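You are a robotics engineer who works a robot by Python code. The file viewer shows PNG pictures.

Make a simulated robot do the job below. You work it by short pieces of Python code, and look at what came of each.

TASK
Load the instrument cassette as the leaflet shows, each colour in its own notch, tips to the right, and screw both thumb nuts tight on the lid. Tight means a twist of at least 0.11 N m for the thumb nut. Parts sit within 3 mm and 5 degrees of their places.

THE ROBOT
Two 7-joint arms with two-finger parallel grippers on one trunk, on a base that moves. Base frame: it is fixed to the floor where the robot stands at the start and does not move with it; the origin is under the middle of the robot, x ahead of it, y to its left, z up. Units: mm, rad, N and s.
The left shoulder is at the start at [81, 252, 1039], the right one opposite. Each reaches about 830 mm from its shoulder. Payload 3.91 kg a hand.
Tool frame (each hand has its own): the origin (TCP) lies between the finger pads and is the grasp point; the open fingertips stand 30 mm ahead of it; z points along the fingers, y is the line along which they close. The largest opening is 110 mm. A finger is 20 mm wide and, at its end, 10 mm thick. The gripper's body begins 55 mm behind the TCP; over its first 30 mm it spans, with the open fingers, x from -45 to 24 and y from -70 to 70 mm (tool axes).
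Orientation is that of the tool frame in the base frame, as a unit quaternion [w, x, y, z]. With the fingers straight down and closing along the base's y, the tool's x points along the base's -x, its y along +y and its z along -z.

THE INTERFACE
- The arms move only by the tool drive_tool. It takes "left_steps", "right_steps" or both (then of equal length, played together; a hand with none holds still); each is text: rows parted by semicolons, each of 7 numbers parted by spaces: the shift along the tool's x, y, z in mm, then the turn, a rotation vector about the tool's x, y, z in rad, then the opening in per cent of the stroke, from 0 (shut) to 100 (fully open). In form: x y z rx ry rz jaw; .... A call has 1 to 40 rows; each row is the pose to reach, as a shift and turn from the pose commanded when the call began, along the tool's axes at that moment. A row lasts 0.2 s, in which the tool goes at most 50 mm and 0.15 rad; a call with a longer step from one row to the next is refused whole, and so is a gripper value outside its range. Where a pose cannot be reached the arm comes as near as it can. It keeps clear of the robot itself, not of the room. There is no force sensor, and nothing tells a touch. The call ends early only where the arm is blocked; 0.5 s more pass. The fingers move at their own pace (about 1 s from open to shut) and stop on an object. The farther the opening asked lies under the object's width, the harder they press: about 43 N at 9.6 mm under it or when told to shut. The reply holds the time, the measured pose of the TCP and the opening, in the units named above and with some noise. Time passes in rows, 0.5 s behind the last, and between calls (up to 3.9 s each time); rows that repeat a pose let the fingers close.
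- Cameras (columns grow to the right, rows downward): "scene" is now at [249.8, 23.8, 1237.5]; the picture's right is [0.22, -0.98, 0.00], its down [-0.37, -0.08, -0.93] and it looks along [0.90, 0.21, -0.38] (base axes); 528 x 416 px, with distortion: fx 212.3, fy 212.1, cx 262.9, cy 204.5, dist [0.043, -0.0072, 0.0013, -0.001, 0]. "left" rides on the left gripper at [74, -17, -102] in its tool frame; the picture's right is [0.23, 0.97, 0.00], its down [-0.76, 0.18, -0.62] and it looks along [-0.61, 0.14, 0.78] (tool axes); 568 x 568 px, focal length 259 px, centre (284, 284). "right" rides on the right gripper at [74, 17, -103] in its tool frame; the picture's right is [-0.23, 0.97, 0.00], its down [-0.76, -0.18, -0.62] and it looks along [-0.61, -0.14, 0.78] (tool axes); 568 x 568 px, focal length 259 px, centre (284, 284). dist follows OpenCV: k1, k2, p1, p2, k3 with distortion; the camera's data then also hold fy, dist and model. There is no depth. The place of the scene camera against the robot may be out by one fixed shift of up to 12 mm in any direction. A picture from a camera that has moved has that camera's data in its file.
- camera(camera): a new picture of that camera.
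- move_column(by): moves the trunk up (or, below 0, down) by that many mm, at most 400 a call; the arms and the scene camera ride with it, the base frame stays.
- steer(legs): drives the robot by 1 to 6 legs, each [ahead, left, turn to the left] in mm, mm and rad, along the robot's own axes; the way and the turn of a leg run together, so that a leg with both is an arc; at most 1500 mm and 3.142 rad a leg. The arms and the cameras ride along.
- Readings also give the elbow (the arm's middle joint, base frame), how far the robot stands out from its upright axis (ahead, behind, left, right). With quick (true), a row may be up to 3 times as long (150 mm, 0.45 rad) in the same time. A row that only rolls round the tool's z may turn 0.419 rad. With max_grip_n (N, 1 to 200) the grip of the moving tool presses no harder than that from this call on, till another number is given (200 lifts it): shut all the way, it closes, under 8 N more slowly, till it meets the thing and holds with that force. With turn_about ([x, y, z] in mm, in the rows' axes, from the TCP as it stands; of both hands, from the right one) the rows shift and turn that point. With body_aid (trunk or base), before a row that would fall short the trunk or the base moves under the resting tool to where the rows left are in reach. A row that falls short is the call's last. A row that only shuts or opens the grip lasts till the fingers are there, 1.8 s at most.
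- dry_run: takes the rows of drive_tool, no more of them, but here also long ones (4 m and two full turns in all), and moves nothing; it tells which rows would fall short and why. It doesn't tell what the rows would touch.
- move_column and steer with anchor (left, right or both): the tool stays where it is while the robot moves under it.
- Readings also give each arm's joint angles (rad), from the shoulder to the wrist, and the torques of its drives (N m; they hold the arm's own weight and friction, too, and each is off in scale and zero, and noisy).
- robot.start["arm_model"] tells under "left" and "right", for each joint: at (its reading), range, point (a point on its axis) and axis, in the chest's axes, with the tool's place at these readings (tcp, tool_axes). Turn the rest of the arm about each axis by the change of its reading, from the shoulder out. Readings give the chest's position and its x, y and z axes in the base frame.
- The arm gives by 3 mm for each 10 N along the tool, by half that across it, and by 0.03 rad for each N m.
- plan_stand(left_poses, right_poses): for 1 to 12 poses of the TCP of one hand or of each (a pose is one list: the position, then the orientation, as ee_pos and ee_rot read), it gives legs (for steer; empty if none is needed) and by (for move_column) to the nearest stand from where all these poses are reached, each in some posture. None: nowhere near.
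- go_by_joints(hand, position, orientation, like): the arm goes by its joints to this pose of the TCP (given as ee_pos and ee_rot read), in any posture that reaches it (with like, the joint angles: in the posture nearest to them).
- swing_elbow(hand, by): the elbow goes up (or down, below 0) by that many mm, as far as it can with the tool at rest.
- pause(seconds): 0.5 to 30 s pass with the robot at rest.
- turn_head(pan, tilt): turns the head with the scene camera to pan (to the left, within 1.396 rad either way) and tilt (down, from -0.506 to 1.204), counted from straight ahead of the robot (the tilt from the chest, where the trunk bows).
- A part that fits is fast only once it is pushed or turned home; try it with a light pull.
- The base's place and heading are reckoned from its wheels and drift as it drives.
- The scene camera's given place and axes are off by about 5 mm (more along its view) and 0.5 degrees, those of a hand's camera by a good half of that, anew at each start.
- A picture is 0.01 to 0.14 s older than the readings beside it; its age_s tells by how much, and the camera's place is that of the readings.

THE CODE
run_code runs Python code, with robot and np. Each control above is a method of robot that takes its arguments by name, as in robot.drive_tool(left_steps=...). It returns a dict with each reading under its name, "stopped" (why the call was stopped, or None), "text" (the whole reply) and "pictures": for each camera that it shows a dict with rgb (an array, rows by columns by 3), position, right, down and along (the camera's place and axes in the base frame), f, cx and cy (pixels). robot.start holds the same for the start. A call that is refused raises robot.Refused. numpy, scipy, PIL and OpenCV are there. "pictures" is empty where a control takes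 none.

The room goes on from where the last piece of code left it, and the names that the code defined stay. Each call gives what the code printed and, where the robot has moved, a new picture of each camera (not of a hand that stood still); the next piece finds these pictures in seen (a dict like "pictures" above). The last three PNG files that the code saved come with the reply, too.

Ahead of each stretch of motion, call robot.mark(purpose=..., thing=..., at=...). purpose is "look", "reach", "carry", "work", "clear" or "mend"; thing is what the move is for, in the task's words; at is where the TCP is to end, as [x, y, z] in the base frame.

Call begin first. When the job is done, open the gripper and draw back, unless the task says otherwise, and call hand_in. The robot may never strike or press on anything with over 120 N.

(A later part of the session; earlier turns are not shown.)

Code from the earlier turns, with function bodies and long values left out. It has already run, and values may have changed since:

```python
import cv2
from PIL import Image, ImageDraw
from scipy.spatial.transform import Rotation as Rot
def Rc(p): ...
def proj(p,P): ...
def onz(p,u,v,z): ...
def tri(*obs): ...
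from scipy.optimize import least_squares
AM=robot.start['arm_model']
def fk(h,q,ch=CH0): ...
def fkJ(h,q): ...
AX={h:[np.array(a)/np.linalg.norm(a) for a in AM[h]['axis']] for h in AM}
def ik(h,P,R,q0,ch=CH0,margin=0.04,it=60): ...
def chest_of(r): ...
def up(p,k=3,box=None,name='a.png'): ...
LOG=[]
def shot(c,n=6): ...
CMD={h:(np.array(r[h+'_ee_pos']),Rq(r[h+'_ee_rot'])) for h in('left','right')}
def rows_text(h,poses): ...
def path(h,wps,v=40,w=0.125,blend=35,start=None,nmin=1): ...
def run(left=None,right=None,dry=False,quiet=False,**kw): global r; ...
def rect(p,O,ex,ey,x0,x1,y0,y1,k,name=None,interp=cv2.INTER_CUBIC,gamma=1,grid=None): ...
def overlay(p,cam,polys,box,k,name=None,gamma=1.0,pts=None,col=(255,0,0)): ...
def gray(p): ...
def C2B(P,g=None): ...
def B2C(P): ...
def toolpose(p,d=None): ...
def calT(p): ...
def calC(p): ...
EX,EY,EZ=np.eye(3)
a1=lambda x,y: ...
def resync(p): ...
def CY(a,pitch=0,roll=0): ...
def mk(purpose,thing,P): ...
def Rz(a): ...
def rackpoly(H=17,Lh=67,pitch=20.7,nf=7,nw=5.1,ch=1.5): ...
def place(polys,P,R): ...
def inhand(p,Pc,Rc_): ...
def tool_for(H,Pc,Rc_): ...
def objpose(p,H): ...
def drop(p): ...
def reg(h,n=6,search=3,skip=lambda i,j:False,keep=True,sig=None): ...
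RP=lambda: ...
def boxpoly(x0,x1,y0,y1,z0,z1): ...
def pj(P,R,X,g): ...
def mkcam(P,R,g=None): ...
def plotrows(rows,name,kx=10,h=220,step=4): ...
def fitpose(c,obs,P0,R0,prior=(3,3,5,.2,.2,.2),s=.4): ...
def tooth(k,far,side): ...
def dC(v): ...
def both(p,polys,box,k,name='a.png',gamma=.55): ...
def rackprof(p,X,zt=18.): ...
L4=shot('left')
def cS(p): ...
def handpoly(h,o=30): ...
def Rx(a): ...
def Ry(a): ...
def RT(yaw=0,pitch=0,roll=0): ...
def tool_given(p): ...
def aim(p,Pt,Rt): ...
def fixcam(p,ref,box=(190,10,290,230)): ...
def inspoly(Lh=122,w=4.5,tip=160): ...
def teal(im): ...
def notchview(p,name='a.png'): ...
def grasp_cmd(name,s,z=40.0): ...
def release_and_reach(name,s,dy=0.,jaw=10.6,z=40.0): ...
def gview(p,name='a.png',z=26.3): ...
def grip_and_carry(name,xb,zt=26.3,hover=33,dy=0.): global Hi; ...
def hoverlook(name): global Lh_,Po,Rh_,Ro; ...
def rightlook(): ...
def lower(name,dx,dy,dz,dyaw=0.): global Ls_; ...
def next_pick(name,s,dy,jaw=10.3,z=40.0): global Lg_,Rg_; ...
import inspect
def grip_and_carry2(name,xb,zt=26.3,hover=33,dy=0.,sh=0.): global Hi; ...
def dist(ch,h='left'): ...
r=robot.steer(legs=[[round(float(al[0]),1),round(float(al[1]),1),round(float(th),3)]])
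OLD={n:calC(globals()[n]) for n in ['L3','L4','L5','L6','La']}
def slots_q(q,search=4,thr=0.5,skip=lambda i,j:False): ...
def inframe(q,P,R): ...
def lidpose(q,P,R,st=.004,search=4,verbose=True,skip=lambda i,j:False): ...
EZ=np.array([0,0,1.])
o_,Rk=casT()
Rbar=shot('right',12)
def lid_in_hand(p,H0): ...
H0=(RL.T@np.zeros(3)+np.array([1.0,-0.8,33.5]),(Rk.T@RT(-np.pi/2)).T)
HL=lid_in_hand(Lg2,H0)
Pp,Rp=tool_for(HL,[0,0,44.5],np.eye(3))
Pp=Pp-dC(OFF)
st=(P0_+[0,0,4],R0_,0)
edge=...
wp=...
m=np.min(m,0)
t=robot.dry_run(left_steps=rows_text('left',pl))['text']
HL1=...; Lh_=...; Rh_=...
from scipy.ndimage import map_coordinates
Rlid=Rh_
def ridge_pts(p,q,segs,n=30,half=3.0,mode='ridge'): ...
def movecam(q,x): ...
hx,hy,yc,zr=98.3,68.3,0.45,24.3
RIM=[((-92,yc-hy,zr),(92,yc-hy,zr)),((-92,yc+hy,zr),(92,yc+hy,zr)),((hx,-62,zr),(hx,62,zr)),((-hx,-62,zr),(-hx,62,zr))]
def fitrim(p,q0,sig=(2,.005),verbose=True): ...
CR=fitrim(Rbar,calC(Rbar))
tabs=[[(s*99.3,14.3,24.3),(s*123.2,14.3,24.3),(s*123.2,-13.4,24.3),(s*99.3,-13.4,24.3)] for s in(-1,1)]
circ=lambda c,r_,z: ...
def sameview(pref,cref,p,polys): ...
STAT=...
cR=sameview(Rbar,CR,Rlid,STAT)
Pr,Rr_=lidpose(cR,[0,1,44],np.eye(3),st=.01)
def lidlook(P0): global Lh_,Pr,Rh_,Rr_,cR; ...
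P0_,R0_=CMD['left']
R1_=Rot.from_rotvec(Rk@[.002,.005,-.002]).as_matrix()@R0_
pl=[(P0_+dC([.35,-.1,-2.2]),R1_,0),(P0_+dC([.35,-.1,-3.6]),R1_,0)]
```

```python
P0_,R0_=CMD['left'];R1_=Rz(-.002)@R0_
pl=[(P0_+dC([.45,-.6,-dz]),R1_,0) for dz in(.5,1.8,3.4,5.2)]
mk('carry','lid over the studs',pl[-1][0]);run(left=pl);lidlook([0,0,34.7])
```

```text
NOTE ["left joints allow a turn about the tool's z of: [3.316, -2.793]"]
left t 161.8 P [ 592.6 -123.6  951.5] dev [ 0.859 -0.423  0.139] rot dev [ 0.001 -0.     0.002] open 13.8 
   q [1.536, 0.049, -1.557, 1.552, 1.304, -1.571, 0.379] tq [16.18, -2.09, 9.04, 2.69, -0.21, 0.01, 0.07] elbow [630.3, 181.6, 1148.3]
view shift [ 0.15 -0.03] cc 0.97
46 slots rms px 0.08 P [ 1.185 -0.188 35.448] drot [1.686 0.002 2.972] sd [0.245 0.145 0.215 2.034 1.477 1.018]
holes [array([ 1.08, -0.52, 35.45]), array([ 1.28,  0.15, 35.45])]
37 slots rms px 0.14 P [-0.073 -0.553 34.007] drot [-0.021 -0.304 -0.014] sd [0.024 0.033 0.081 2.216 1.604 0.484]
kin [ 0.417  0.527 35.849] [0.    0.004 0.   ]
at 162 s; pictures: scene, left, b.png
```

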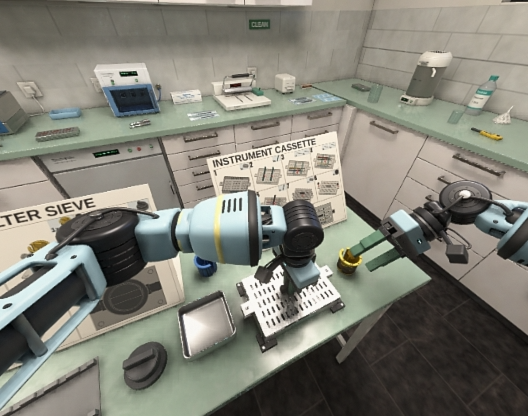

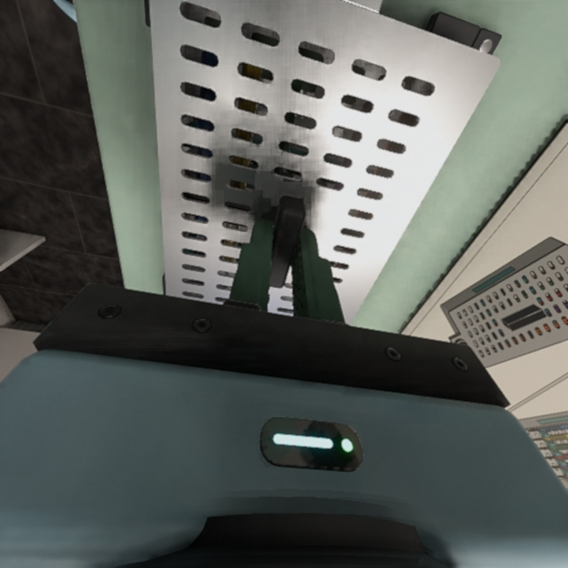

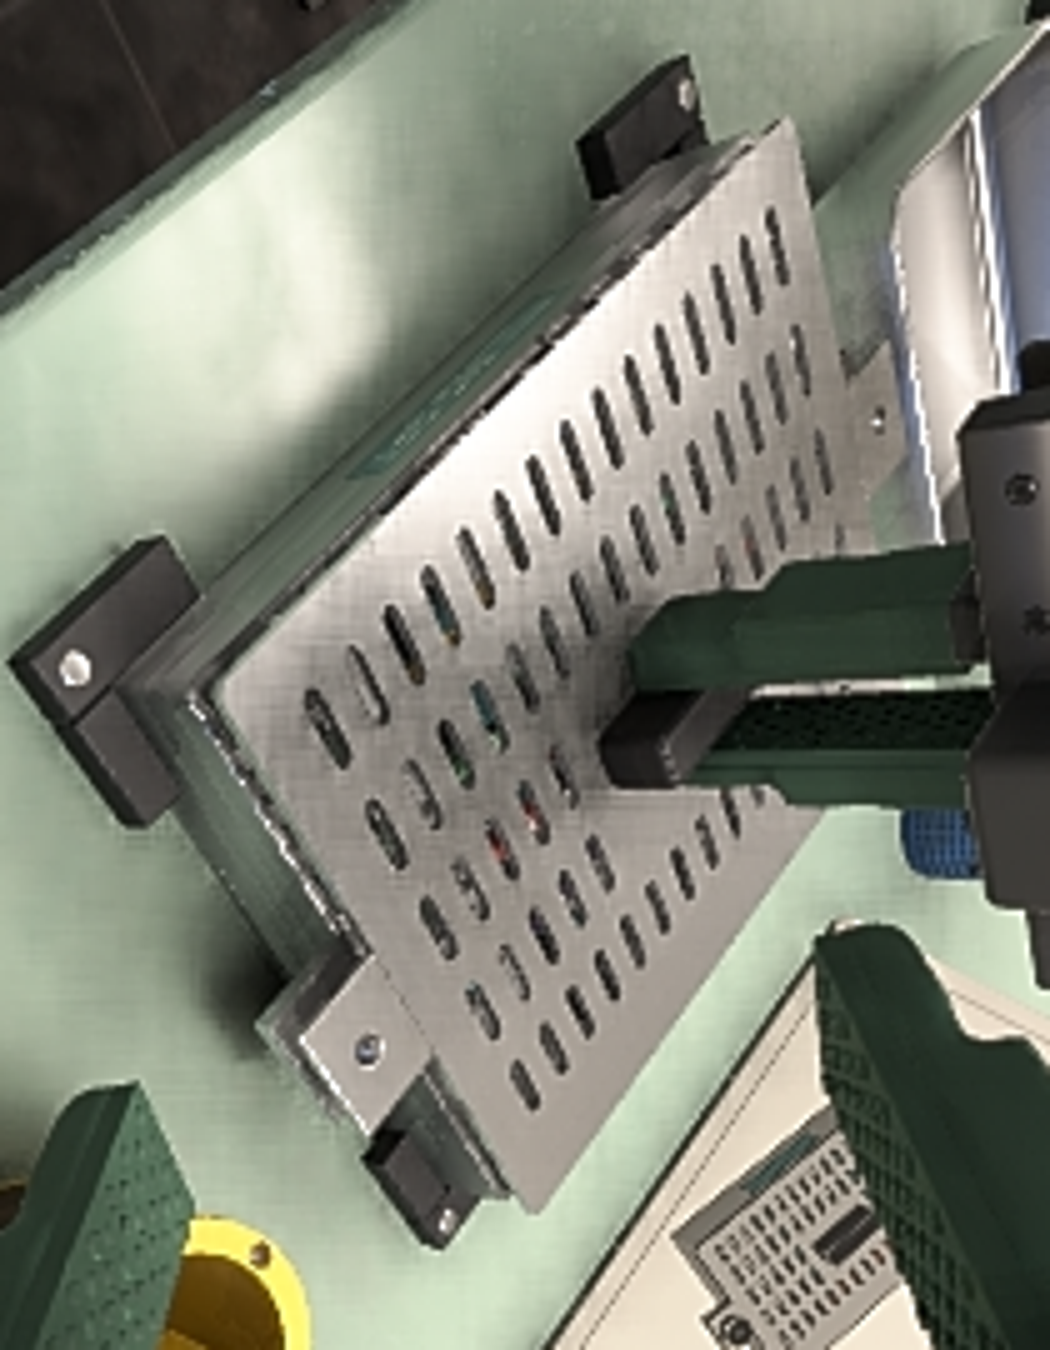

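```python
P0_,R0_=CMD['left']
pl=[(P0_+dC([-.6,.1,-dz]),R0_,0) for dz in(2,5,7.8,9.4)]
mk('carry','lid onto the cassette',pl[-1][0]);run(left=pl);lidlook([0.3,0,26])
```

```text
NOTE ["left joints allow a turn about the tool's z of: [3.316, -2.793]"]
left t 162.7 P [ 593.  -123.9  944. ] dev [ 1.254 -1.331  2.039] rot dev [-0.001  0.001  0.002] open 13.8 
   q [1.522, 0.052, -1.564, 1.55, 1.292, -1.559, 0.375] tq [15.11, -1.3, 8.36, 2.86, -0.09, -0.05, 0.04] elbow [629.6, 182.7, 1145.7]
view shift [0.07 0.09] cc 0.97
46 slots rms px 0.08 P [ 0.148 -0.32  27.453] drot [-1.594 -1.044  2.517] sd [0.249 0.147 0.226 2.108 1.535 1.04 ]
holes [array([ 0.05, -0.6 , 27.34]), array([ 0.25, -0.04, 27.57])]
37 slots rms px 0.17 P [-0.062 -0.561 34.   ] drot [ 1.51   0.518 -0.084] sd [0.023 0.033 0.082 2.213 1.611 0.481]
kin [-0.33   0.117 28.242] [-0.003  0.004  0.001]
at 163 s; pictures: scene, left, b.png
```

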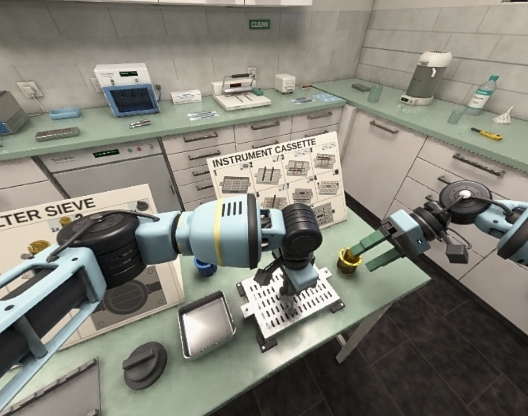

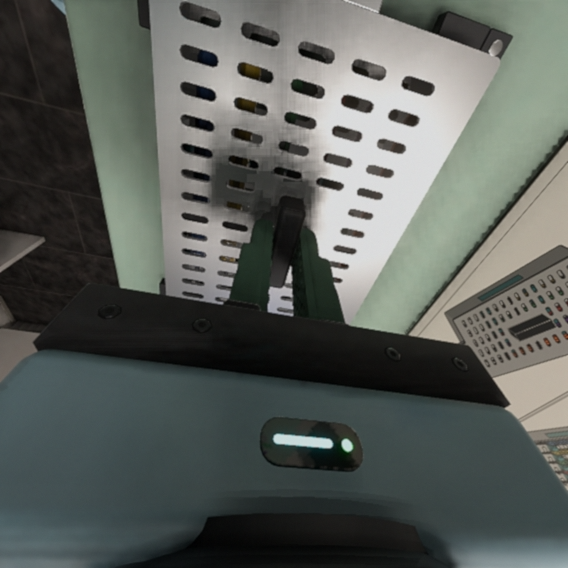

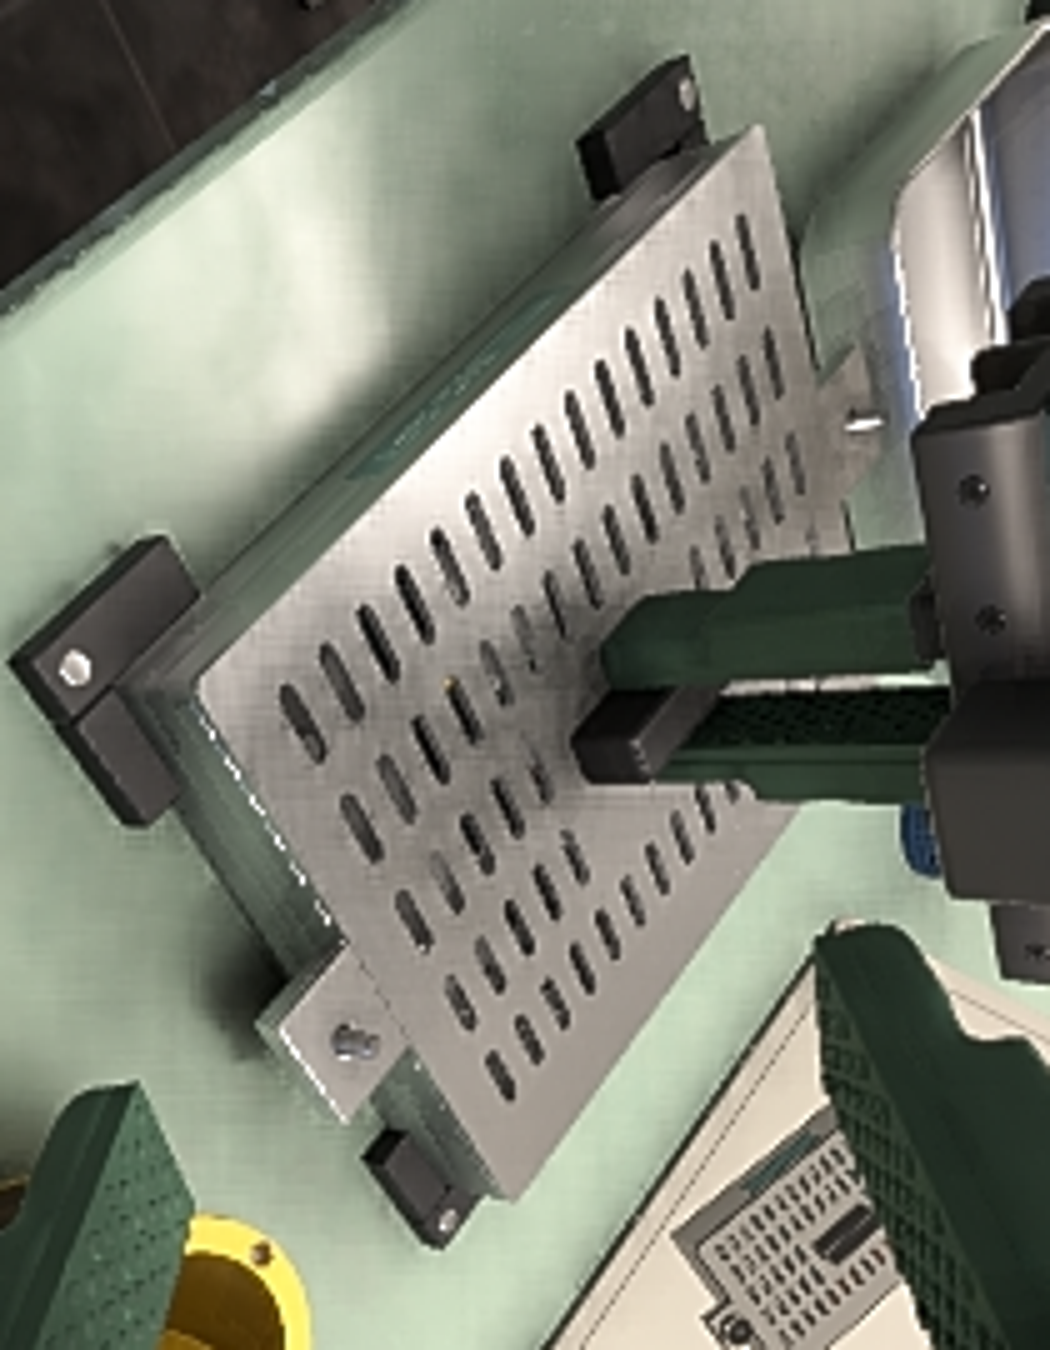

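```python
CRb=dict(CR)
ims=[rect(CRb,np.array([x,0,0.]),EY,EZ,-75,75,8,32,10,grid=4,gamma=.6) for x in(5.8,)]
ims.append(rect(CRb,np.array([-5.8,0,0.]),EY,EZ,-75,75,8,32,10,grid=4,gamma=.6))
ims.append(rect(CRb,np.array([99.3,0,0.]),EY,EZ,-75,75,14,34,10,grid=4))
ims.append(rect(cR,np.array([99.3,0,0.]),EY,EZ,-75,75,14,34,10,grid=4))
Image.fromarray(np.vstack(ims)).save('a.png')
ims=[rect(c,np.array([0,-69.05,0.]),EX,EZ,-105,105,14,34,7.5,grid=4) for c in(CRb,cR)]+[rect(c,np.array([123.2,0,0.]),EY,EZ,-21,21,16,32,37.5,grid=2) for c in(CRb,cR)]
Image.fromarray(np.vstack(ims)).save('c.png')
```

```text
at 163 s; pictures: a.png, c.png
```

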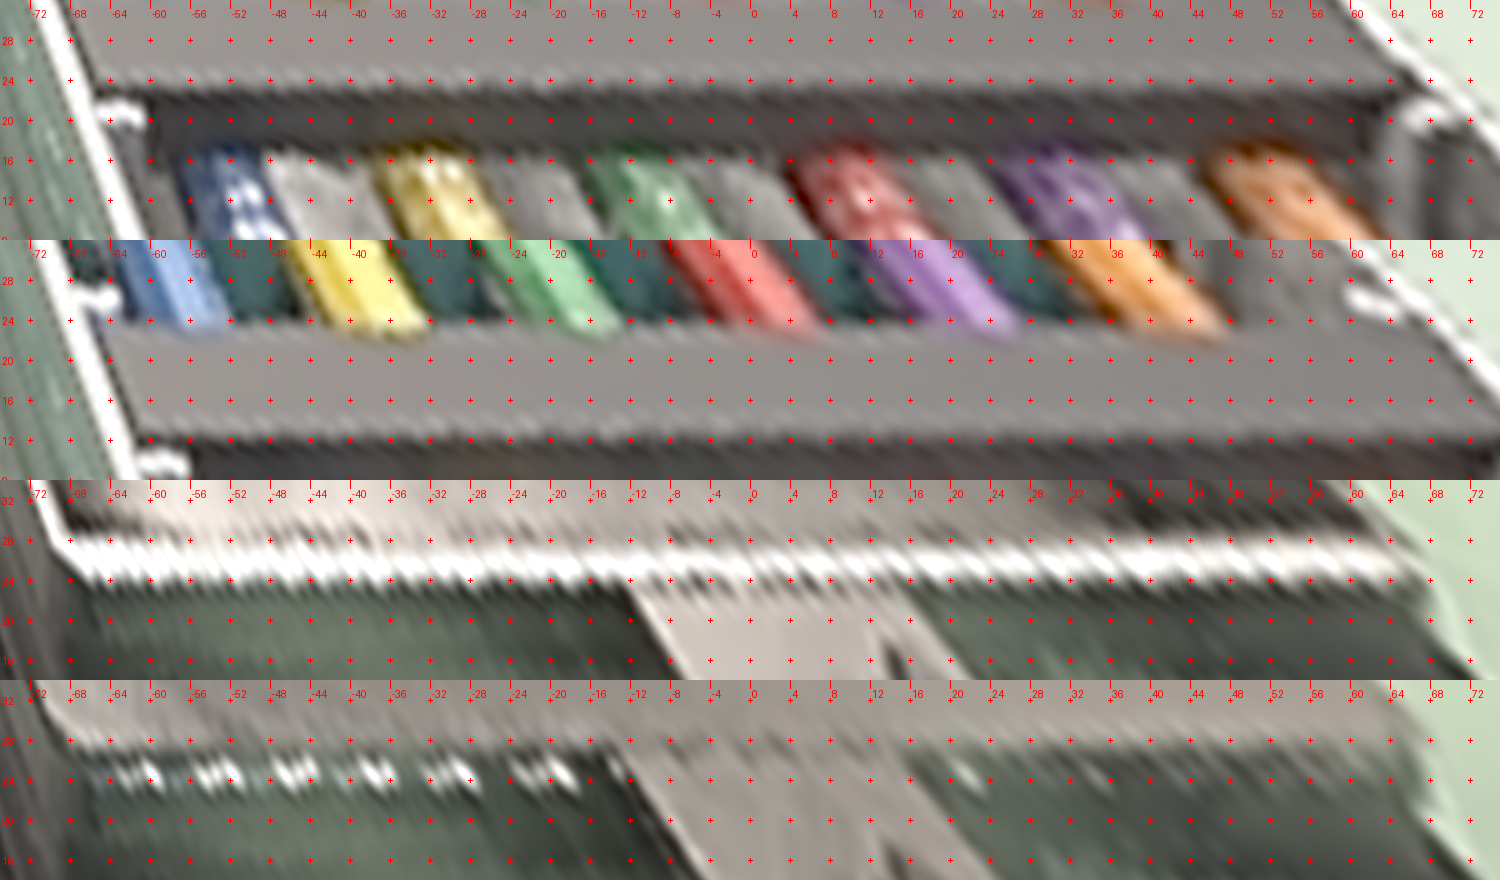

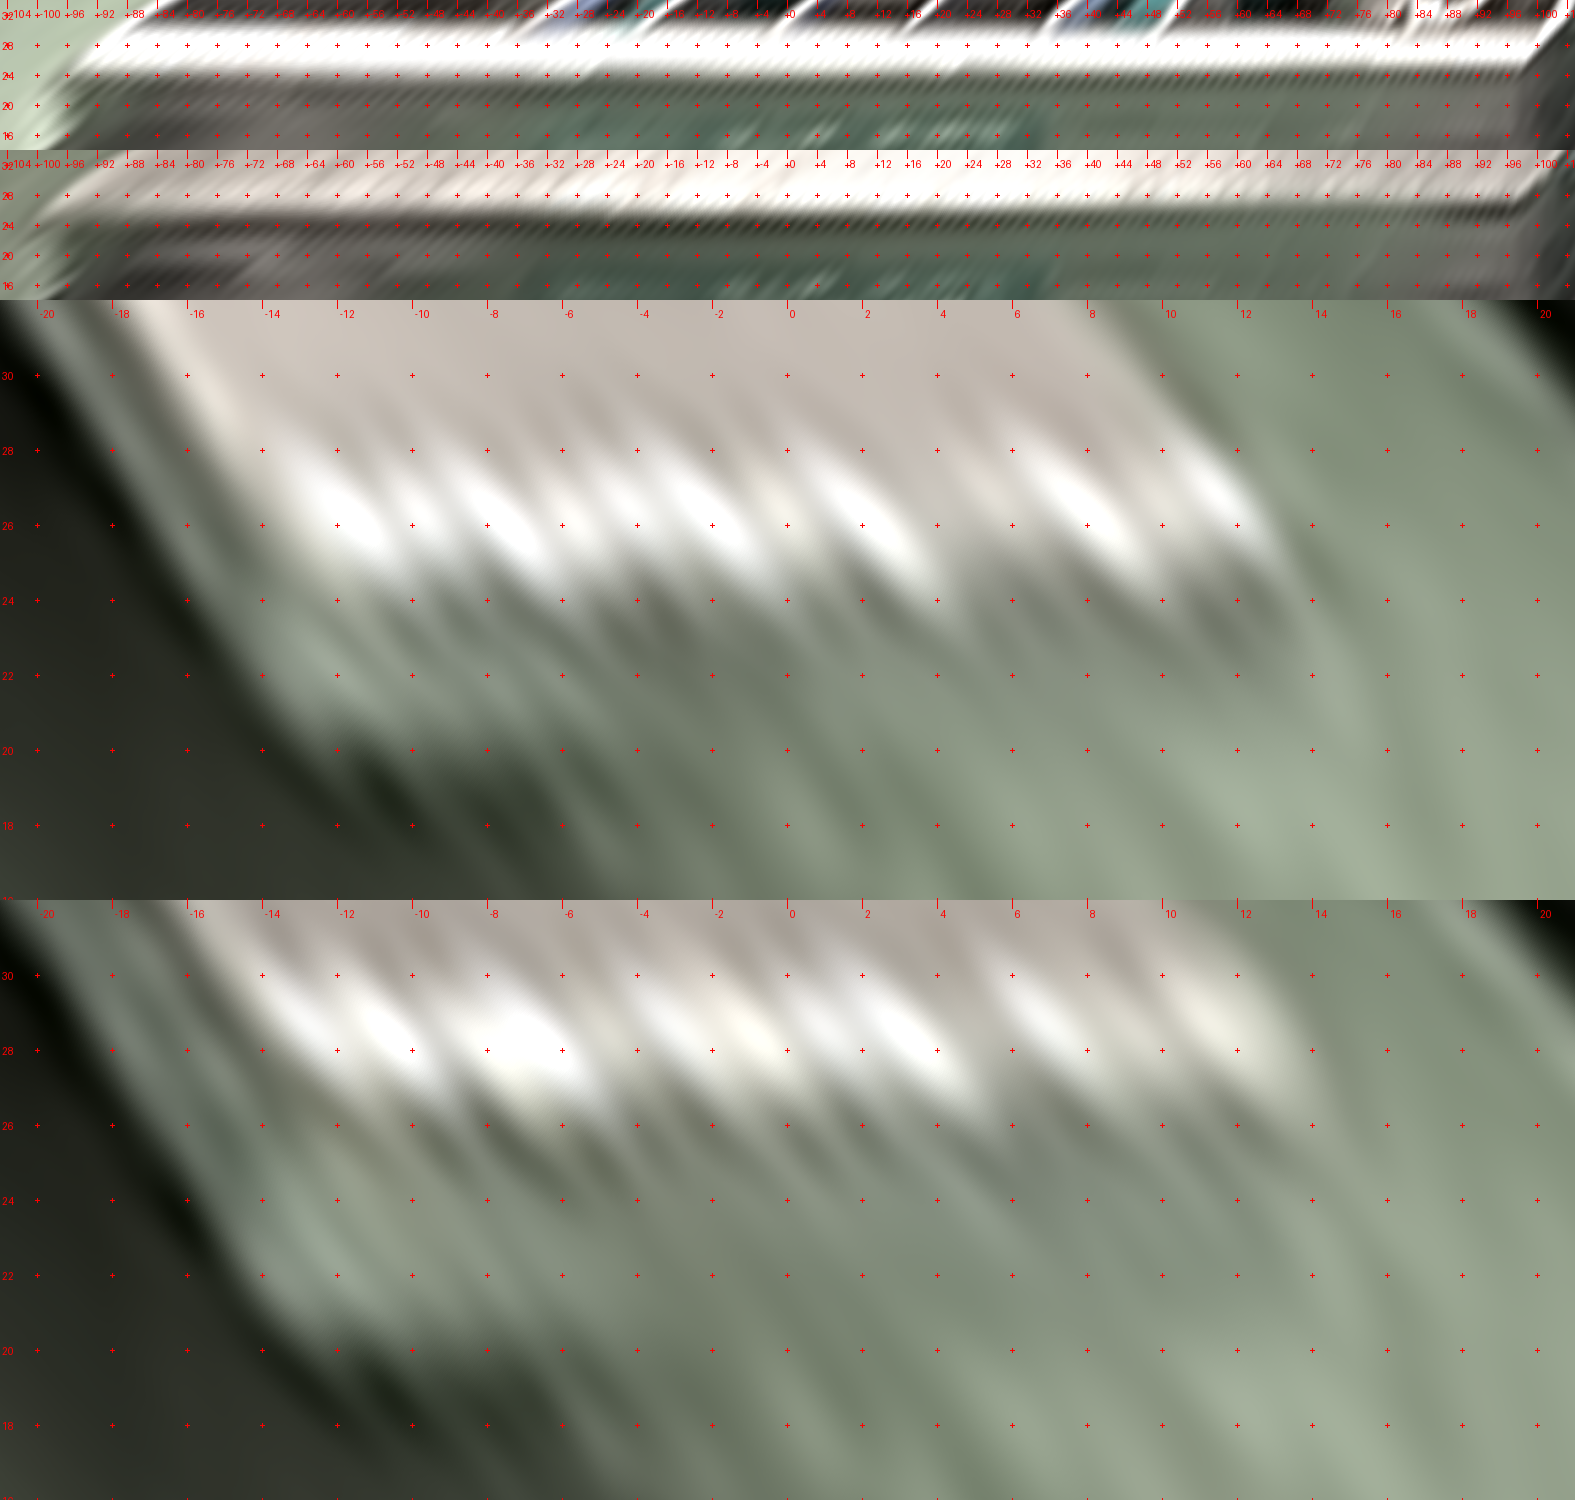

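```python
a=np.array(up(L4,14,(425,85,475,135),'a.png'));a=(255*(a/255)**.55).astype(np.uint8)
b=rect(OLD['L4'],np.array([0,0,-1.5]),EX,EY,-870,-810,-100,-40,700/60,grid=5,gamma=.55)[:700,:700]
Image.fromarray(np.hstack([a,b])).save('a.png');print(OLD['L4']['position'])
# all logged shots that see nut 1 or nut 2
out=[]
for i,p in enumerate(LOG):
    if 'cam' not in p:continue
    old=p['r']['time']<127
    try:q=(cS(p) if p['cam']=='scene' else calC(p))
    except Exception as e:continue
    for nm,X in(('n2',[-836,-70,3]),('n1',[-167,302,3])):
        c=(np.array(X)-q['position'])@Rc(q)
        if c[2]>0:
            uv=proj(q,X)[0]
            if 10<uv[0]<p['rgb'].shape[1]-10 and 10<uv[1]<(300 if p['cam']!='scene' else 400) and np.linalg.norm(c)<(520 if p['cam']!='scene' else 900):out.append((nm,i,p['cam'],p['r']['time'],uv.round(),round(np.linalg.norm(c))))
for o in out:print(o)
```

```text
[-679.775  -49.672  301.364]
('n1', 0, 'right', 11.1, array([373., 282.]), 517)
('n2', 1, 'left', 11.1, array([446.,  99.]), 338)
('n1', 2, 'scene', 11.1, array([218., 229.]), 734)
('n1', 3, 'right', 13.2, array([516.,  77.]), 499)
('n1', 4, 'scene', 13.2, array([218., 229.]), 732)
('n2', 5, 'left', 13.2, array([445., 100.]), 339)
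('n1', 7, 'scene', 17.2, array([218., 229.]), 732)
('n2', 8, 'left', 17.2, array([445., 100.]), 339)
('n1', 10, 'scene', 19.1, array([218., 229.]), 732)
('n1', 15, 'scene', 28.4, array([218., 229.]), 735)
('n2', 20, 'left', 33.5, array([446., 102.]), 336)
('n1', 40, 'scene', 60.0, array([218., 229.]), 733)
('n1', 44, 'scene', 63.5, array([218., 229.]), 733)
('n1', 75, 'scene', 124.1, array([218., 229.]), 733)
('n2', 91, 'scene', 151.4, array([ 86., 343.]), 864)
('n1', 91, 'scene', 151.4, array([197., 235.]), 735)
at 163 s; pictures: a.png
```

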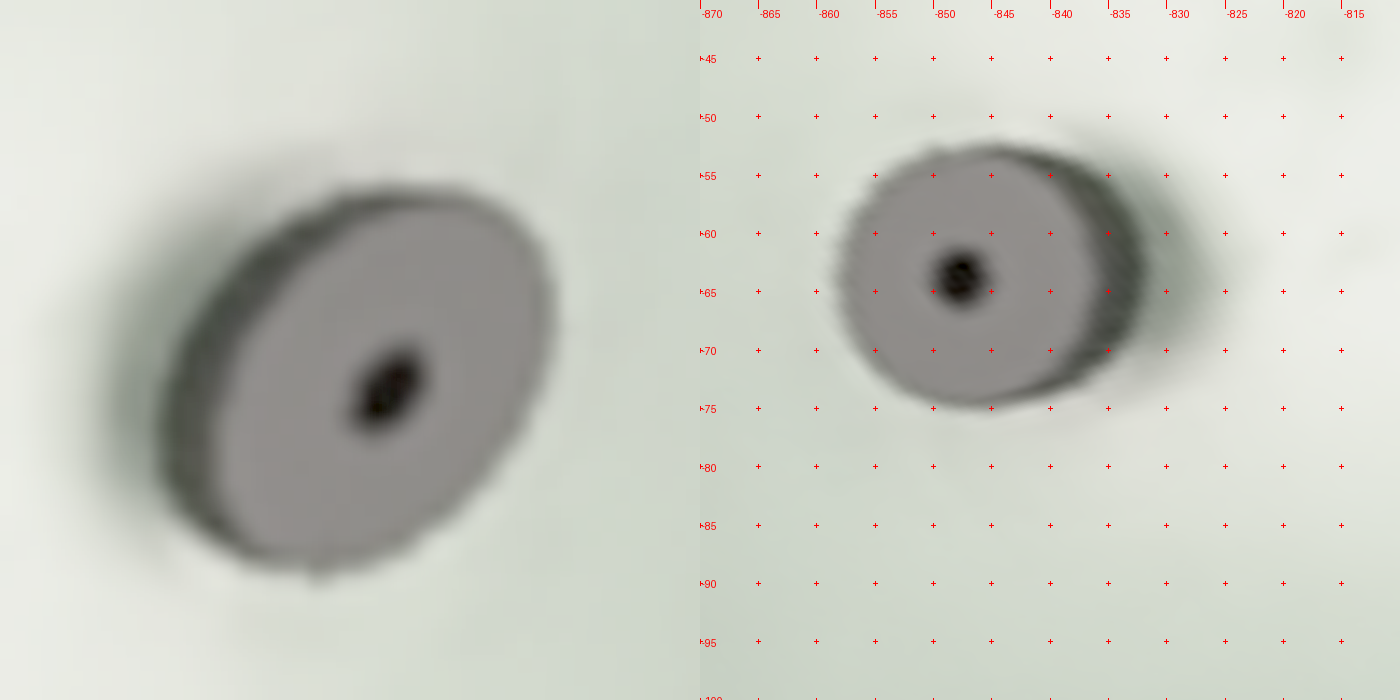

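```python
P0_,R0_=CMD['left'];j=22
rel=[(P0_+[0,0,.8],R0_,j),(P0_+[0,0,6],R0_,j),(P0_+[0,0,22],R0_,j+2)]
Pg=C2B([-844,-61.5,52]);Rg=RT(.45)
wp=[(P0_+dC([-40,6,72]),RT(-1.45),28),(C2B([-240,50,152]),RT(-1.05),35),(C2B([-450,76,162]),RT(-.55),35),(C2B([-640,45,166]),RT(-.1),35),(C2B([-810,-42,160]),RT(.3),35),(Pg+[0,0,45],Rg,35),(Pg+[0,0,4],Rg,35)]
pl=rel+path('left',wp,v=44,w=.14,start=rel[-1],blend=36)+[(Pg+[0,0,1],Rg,35),(Pg,Rg,35)]
t=robot.dry_run(left_steps=rows_text('left',pl))['text'];print(len(pl),t)
ch=chest_of(r);q=np.array(r['left_joint angles'])
for P,R,j in pl[::3]+pl[-1:]:
    q,e=ik('left',P,R,q,ch);pts=fk('left',q,ch)[2];print(B2C(P).round(),q.round(2),round(e,1),'elbow',B2C(pts[3]).round(),round(np.linalg.norm(pts[5]-pts[1])))
if 'every row' in t:
    mk('reach','thumb nut',Pg);run(left=pl)
    Ln=shot('left');up(Ln,8,(220,150,360,280),'a.png');Rl2=shot('right',12);cR=sameview(Rbar,CR,Rl2,STAT);PLID,RLID=lidpose(cR,[0,0,27.3],np.eye(3),st=.01);up(Rl2,5,(190,30,400,300),'b.png')
```

```text
29 every row is in reach
Traceback (most recent call last):
  File "code110", line 9, in <module>
    q,e=ik('left',P,R,q,ch);pts=fk('left',q,ch)[2];print(B2C(P).round(),q.round(2),round(e,1),'elbow',B2C(pts[3]).round(),round(np.linalg.norm(pts[5]-pts[1])))
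        ~~^^^^^^^^^^^^^^^^^
  File "code6", line 22, in ik
    p,r,J,_=fkJ(h,q);e=np.r_[Pc-p,200*cv2.Rodrigues(Rc_@r.T)[0].ravel()]
            ~~~^^^^^
  File "code6", line 5, in fkJ
    a=AX[h][i];p=PT[h][i]
                 ~~^^^
IndexError: only integers, slices (`:`), ellipsis (`...`), numpy.newaxis (`None`) and integer or boolean arrays are valid indices
at 163 s; pictures: scene
```

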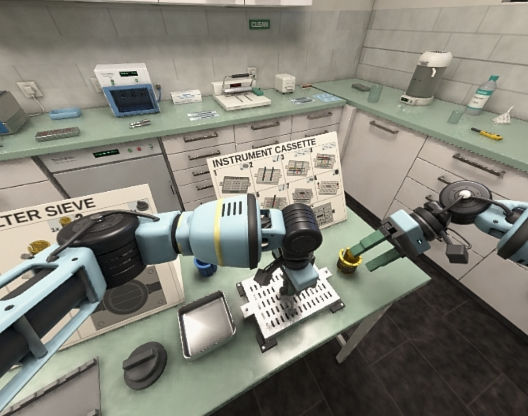

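```python
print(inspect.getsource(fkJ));print(type(AX),AM['left'].keys())
PT={h:np.array(AM[h]['point'],float) for h in AM}
print(B2C(fk('left',r['left_joint angles'],ch)[0]),B2C(np.array(r['left_ee_pos'])))
q=np.array(r['left_joint angles'])
for P,R,j in pl[::3]+pl[-1:]:
    q,e=ik('left',P,R,q,ch);pts=fk('left',q,ch)[2];print(B2C(P).round(),q.round(2),round(e,1),'elbow',B2C(pts[3]).round(),round(np.linalg.norm(pts[5]-pts[1])))
```

```text
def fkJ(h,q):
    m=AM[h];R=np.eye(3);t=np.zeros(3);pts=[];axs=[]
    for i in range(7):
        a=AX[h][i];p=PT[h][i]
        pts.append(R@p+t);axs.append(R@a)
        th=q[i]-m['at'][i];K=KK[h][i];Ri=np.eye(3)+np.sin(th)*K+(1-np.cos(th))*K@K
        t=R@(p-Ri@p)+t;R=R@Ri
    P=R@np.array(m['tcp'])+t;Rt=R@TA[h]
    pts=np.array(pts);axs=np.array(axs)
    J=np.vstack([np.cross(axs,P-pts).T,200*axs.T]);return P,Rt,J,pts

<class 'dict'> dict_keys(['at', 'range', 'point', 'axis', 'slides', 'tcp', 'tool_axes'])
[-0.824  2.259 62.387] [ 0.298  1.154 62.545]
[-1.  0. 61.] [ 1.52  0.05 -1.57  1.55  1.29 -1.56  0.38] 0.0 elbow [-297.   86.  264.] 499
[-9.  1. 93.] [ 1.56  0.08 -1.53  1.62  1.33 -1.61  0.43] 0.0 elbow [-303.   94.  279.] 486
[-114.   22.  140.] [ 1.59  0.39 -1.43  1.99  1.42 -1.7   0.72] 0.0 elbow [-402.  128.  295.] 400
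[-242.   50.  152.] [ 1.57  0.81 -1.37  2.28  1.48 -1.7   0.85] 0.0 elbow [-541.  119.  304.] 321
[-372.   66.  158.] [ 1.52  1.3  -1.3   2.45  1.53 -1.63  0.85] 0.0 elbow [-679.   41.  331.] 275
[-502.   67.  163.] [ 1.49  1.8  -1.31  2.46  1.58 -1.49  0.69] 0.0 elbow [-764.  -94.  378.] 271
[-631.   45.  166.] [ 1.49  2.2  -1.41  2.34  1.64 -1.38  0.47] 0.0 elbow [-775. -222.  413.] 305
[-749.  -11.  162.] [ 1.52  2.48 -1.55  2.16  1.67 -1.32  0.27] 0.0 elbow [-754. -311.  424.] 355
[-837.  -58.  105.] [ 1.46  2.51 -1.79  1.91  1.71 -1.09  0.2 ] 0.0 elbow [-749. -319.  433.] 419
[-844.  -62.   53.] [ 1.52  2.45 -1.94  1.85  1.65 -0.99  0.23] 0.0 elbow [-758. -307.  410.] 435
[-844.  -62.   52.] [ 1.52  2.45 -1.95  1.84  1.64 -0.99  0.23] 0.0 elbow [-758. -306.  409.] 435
at 163 s; pictures: none, as the robot has not moved
```

```python
mk('reach','thumb nut',Pg);run(left=pl)
Ln=shot('left');up(Ln,8,(220,150,360,280),'a.png');Rl2=shot('right',12);cR=sameview(Rbar,CR,Rl2,STAT);PLID,RLID=lidpose(cR,[0,0,27.3],np.eye(3),st=.01);up(Rl2,5,(190,30,400,300),'b.png')
```

```text
NOTE ["left joints allow a turn about the tool's z of: [3.142, -2.793]"]
left t 168.9 P [399.5 699.5 933.1] dev [ 0.675 -0.651 -0.355] rot dev [ 0.003  0.005 -0.004] open 38.7 
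   q [1.557, 2.45, -1.941, 1.845, 1.621, -1.019, 0.236] tq [-6.91, 4.01, 7.41, -0.01, -0.2, -0.07, 0.05] elbow [167.2, 576.6, 1284.0]
view shift [ 0.08 -0.3 ] cc 0.98
54 slots rms px 0.06 P [-0.163 -0.338 27.177] drot [-2.697 -0.088  3.162] sd [0.232 0.143 0.214 1.742 1.318 0.855]
at 169 s; pictures: scene, left, a.png, b.png
```

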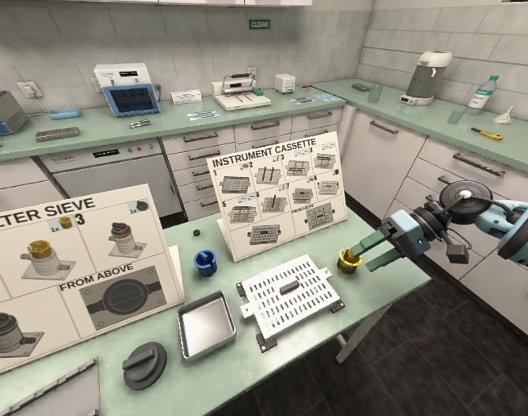

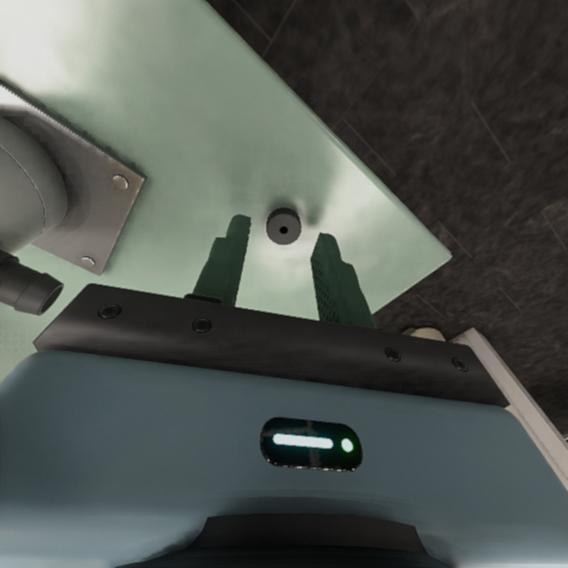

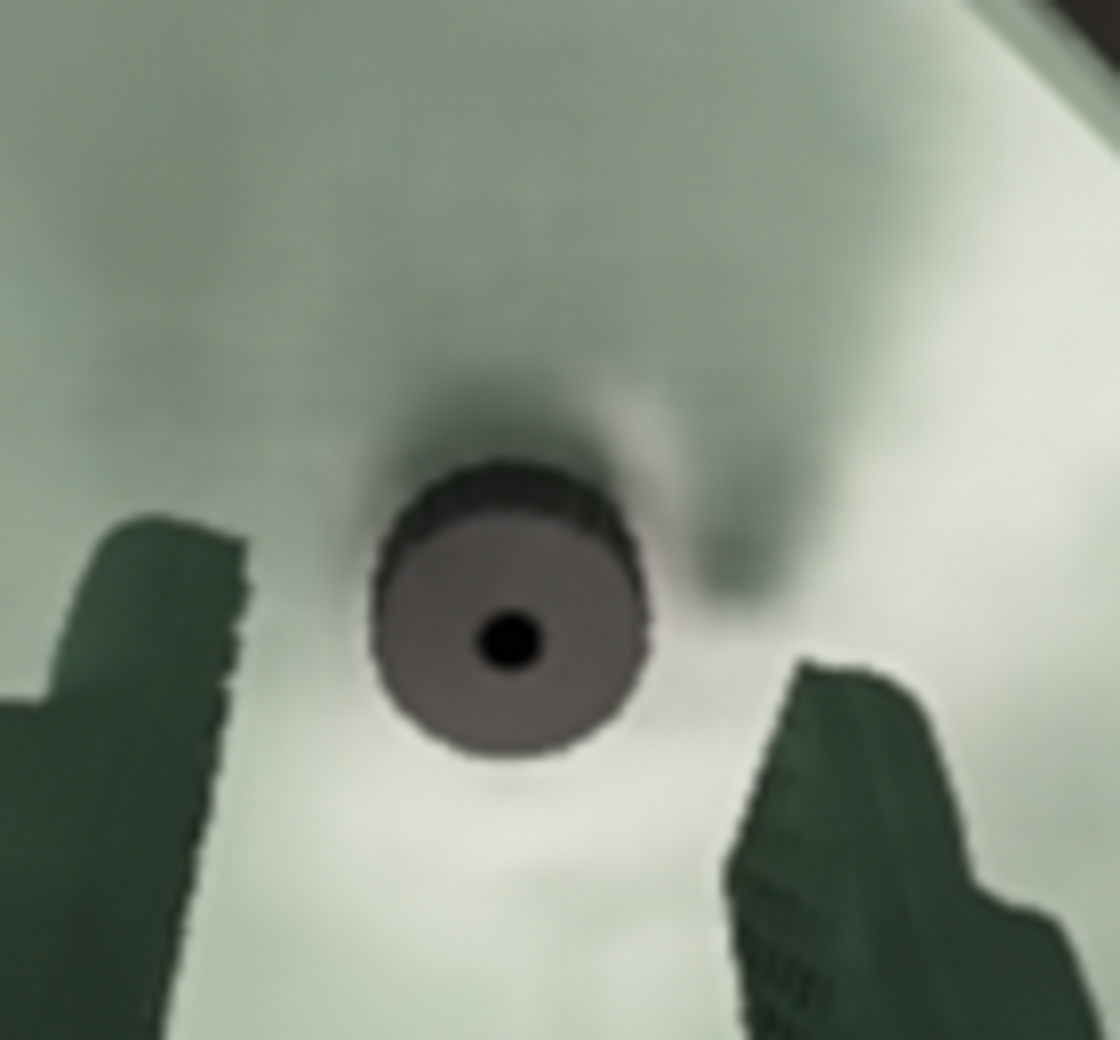

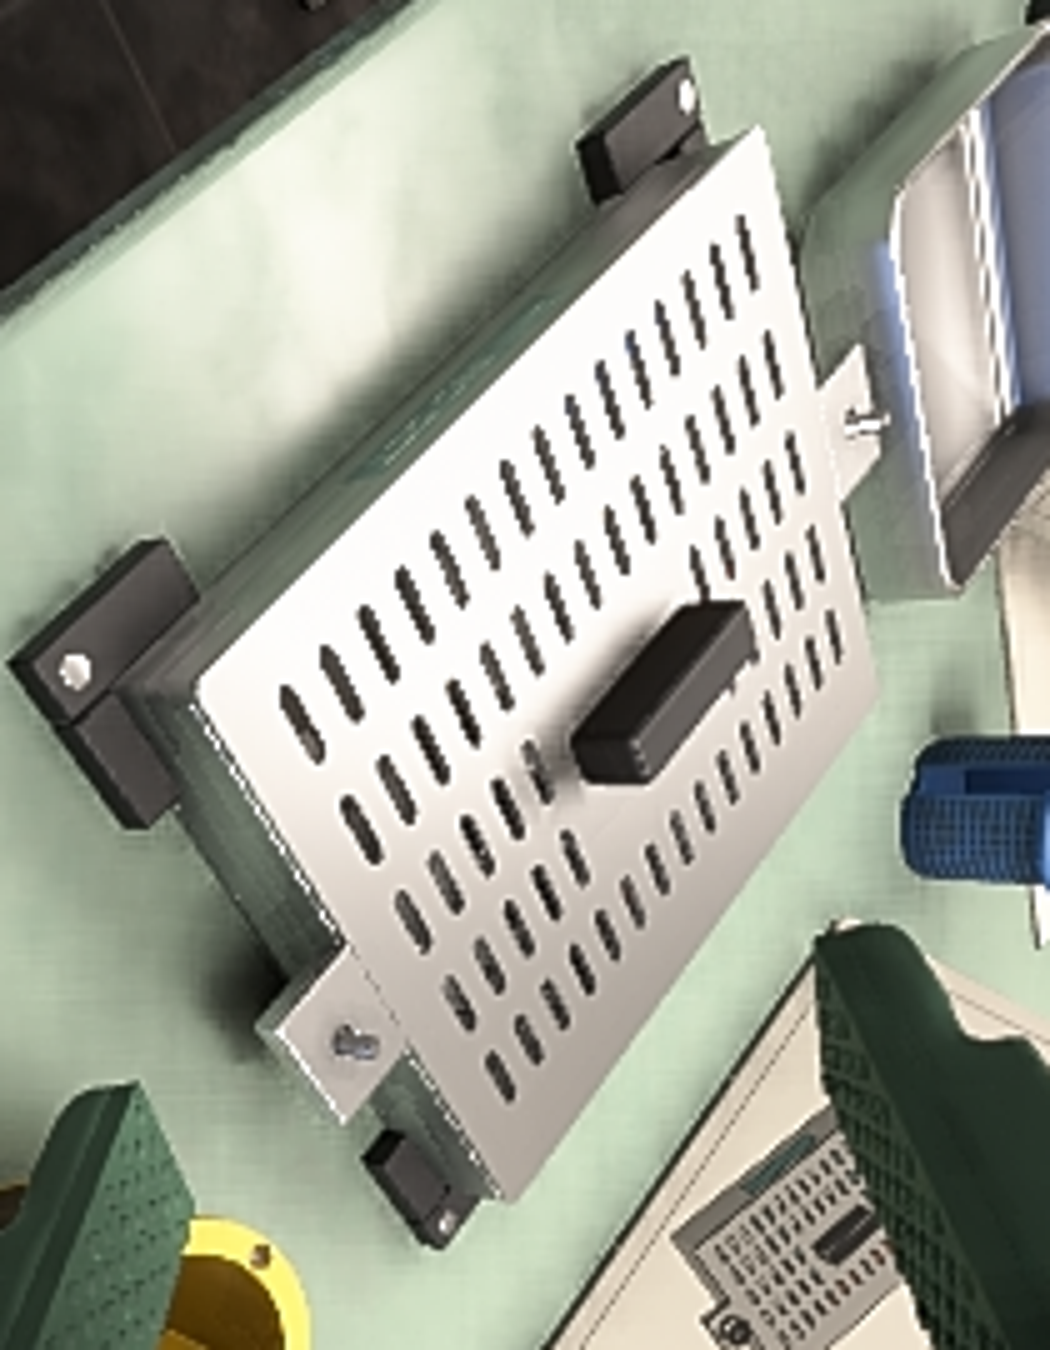

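```python
cN=calC(Ln);c4=dict(OLD['L4']);c4['position']=c4['position']+[-2.4,2.15,-1.0]
print(tri((cN,283.2,229.6),(c4,452.25,112.4)),B2C(toolpose(Ln)[0]),cN['position'])
def circfit(q,c0,z,r0,a0=0,a1=2*np.pi,sign=1,half=2.):
    g=np.log(gray(q).astype(np.float32)+10) if 0 else gray(q).astype(np.float32);c=np.array(c0,float)[:2];rr=r0
    for it in range(3):
        pts=[]
        for a in np.linspace(a0,a1,48,endpoint=False):
            d=np.arange(-half,half,.05);u=np.array([np.cos(a),np.sin(a)]);X=np.c_[c+np.outer(rr+d,u),np.full(len(d),z)];uv=proj(q,X)
            pr=map_coordinates(g,[uv[:,1],uv[:,0]],order=3);gr=sign*np.gradient(pr);i=gr.argmax()
            if 2<i<len(d)-3:pts.append(X[i,:2])
        pts=np.array(pts);s=least_squares(lambda x:np.linalg.norm(pts-x[:2],axis=1)-x[2],np.r_[c,rr],loss='soft_l1',f_scale=.15);c=s.x[:2];rr=s.x[2]
    return c,rr,float(np.std(s.fun))
for z in(6,9,12):
    a=onz(cN,283.2,229.6,z);b=onz(c4,452.25,112.4,z)
    print(z,circfit(cN,a,z,10.6,half=1.5),circfit(c4,b,z,10.6,half=1.5),circfit(cN,a,z,2.5,half=1.2))
X0=onz(cN,283.2,229.6,9);dv=X0-cN['position'];dv[2]=0;dv/=np.linalg.norm(dv);sv=np.array([dv[1],-dv[0],0])
a=rect(cN,X0*[1,1,0]-10.6*dv,sv,EZ,-16,16,-8,16,22,grid=2,gamma=.55);b=rect(cN,np.array([0,0,9.]),EX,EY,X0[0]-16,X0[0]+16,X0[1]-16,X0[1]+8,22,grid=2,gamma=.55)
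Image.fromarray(np.hstack([a[:528,:704],b[:528,:704]])).save('a.png')
```

```text
(array([-844.133,  -61.31 ,    7.807]), [0.2, 0.2]) [-843.114  -61.013   50.953] [-796.826 -118.675  156.316]
6 (array([-844.038,  -61.382]), np.float64(11.439780131434333), 0.3040896932397743) (array([-844.222,  -61.193]), np.float64(11.425683196492349), 0.3935496610746514) (array([-844.631,  -60.701]), np.float64(2.4412623148867505), 0.06958792570372237)
9 (array([-843.05 ,  -62.558]), np.float64(11.243962079301893), 0.35341326424691677) (array([-842.565,  -61.05 ]), np.float64(11.30905785945377), 0.38439365516036655) (array([-843.677,  -61.859]), np.float64(2.392383286585524), 0.06763385048674465)
12 (array([-842.111,  -63.7  ]), np.float64(11.018072193431081), 0.3442670690351617) (array([-840.925,  -60.917]), np.float64(11.185312705954344), 0.38101031500178295) (array([-842.724,  -63.016]), np.float64(2.344503064081612), 0.06327009203545392)
at 169 s; pictures: a.png
```

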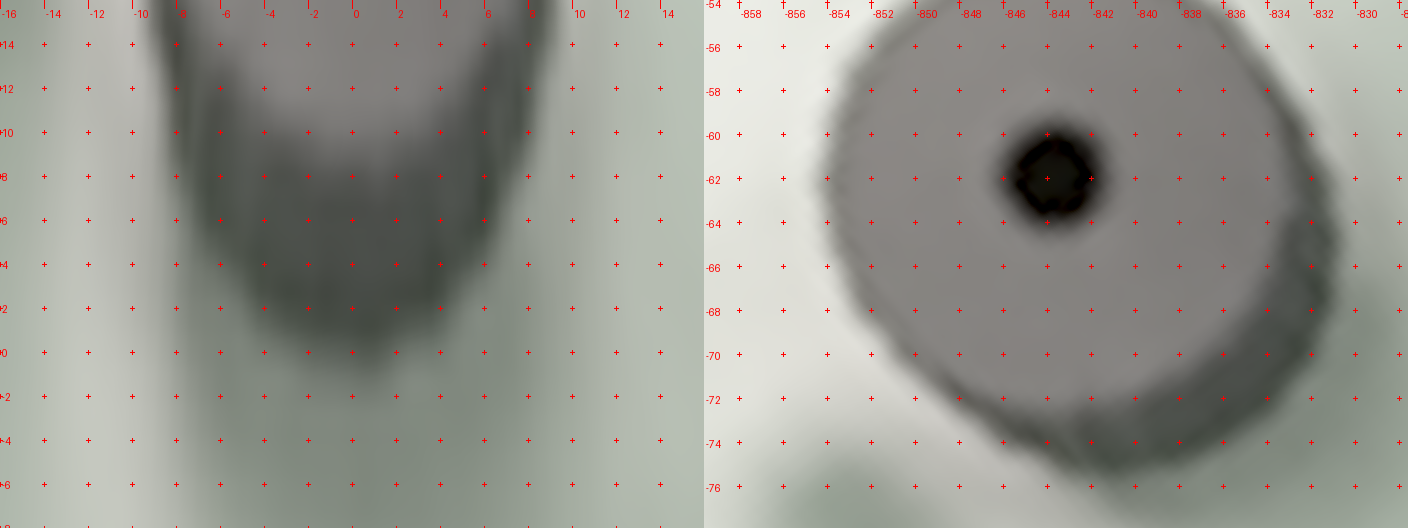

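```python
P0_,R0_=CMD['left'];Pg=C2B([-844.6,-61.5,31.4]);D=Pg-P0_
pl=[(P0_+D*[a,a,s],R0_,j) for a,s,j in((.7,.25,33),(1,.6,31),(1,.87,30),(1,1,30))]
mk('reach','thumb nut',Pg);run(left=pl)
Ln2=shot('left');c2=calC(Ln2);Pt_,Rt_=toolpose(Ln2);print(B2C(Pt_))
def nut_in_tool(p,z,c0=(0,0)):
    q=calT(p);c,rr,sd=circfit(q,c0,z,2.45,half=2.2);c,rr,sd=circfit(q,c,z,rr,half=1.2);return c,rr,sd
zt=B2C(Pt_)[2]-7.8;print(zt,nut_in_tool(Ln2,zt))
rect(calT(Ln2),np.array([0,0,zt]),EY,-EX,-30,30,-20,20,18,'a.png',grid=2,gamma=.6)
```

```text
NOTE ["left joints allow a turn about the tool's z of: [3.142, -2.793]"]
left t 170.2 P [398.7 701.9 910. ] dev [-0.031  1.156 -2.855] rot dev [-0.002 -0.007 -0.002] open 33.1 
   q [1.592, 2.424, -2.011, 1.808, 1.604, -0.972, 0.229] tq [-6.78, 3.64, 6.74, -0.34, -0.22, 0.01, 0.04] elbow [171.9, 579.0, 1270.3]
[-845.138  -61.39    28.676]
20.876102025586714 (array([ 0.508, -0.923]), np.float64(2.5059728345901116), 0.050430230078791)
at 170 s; pictures: scene, left, a.png
```

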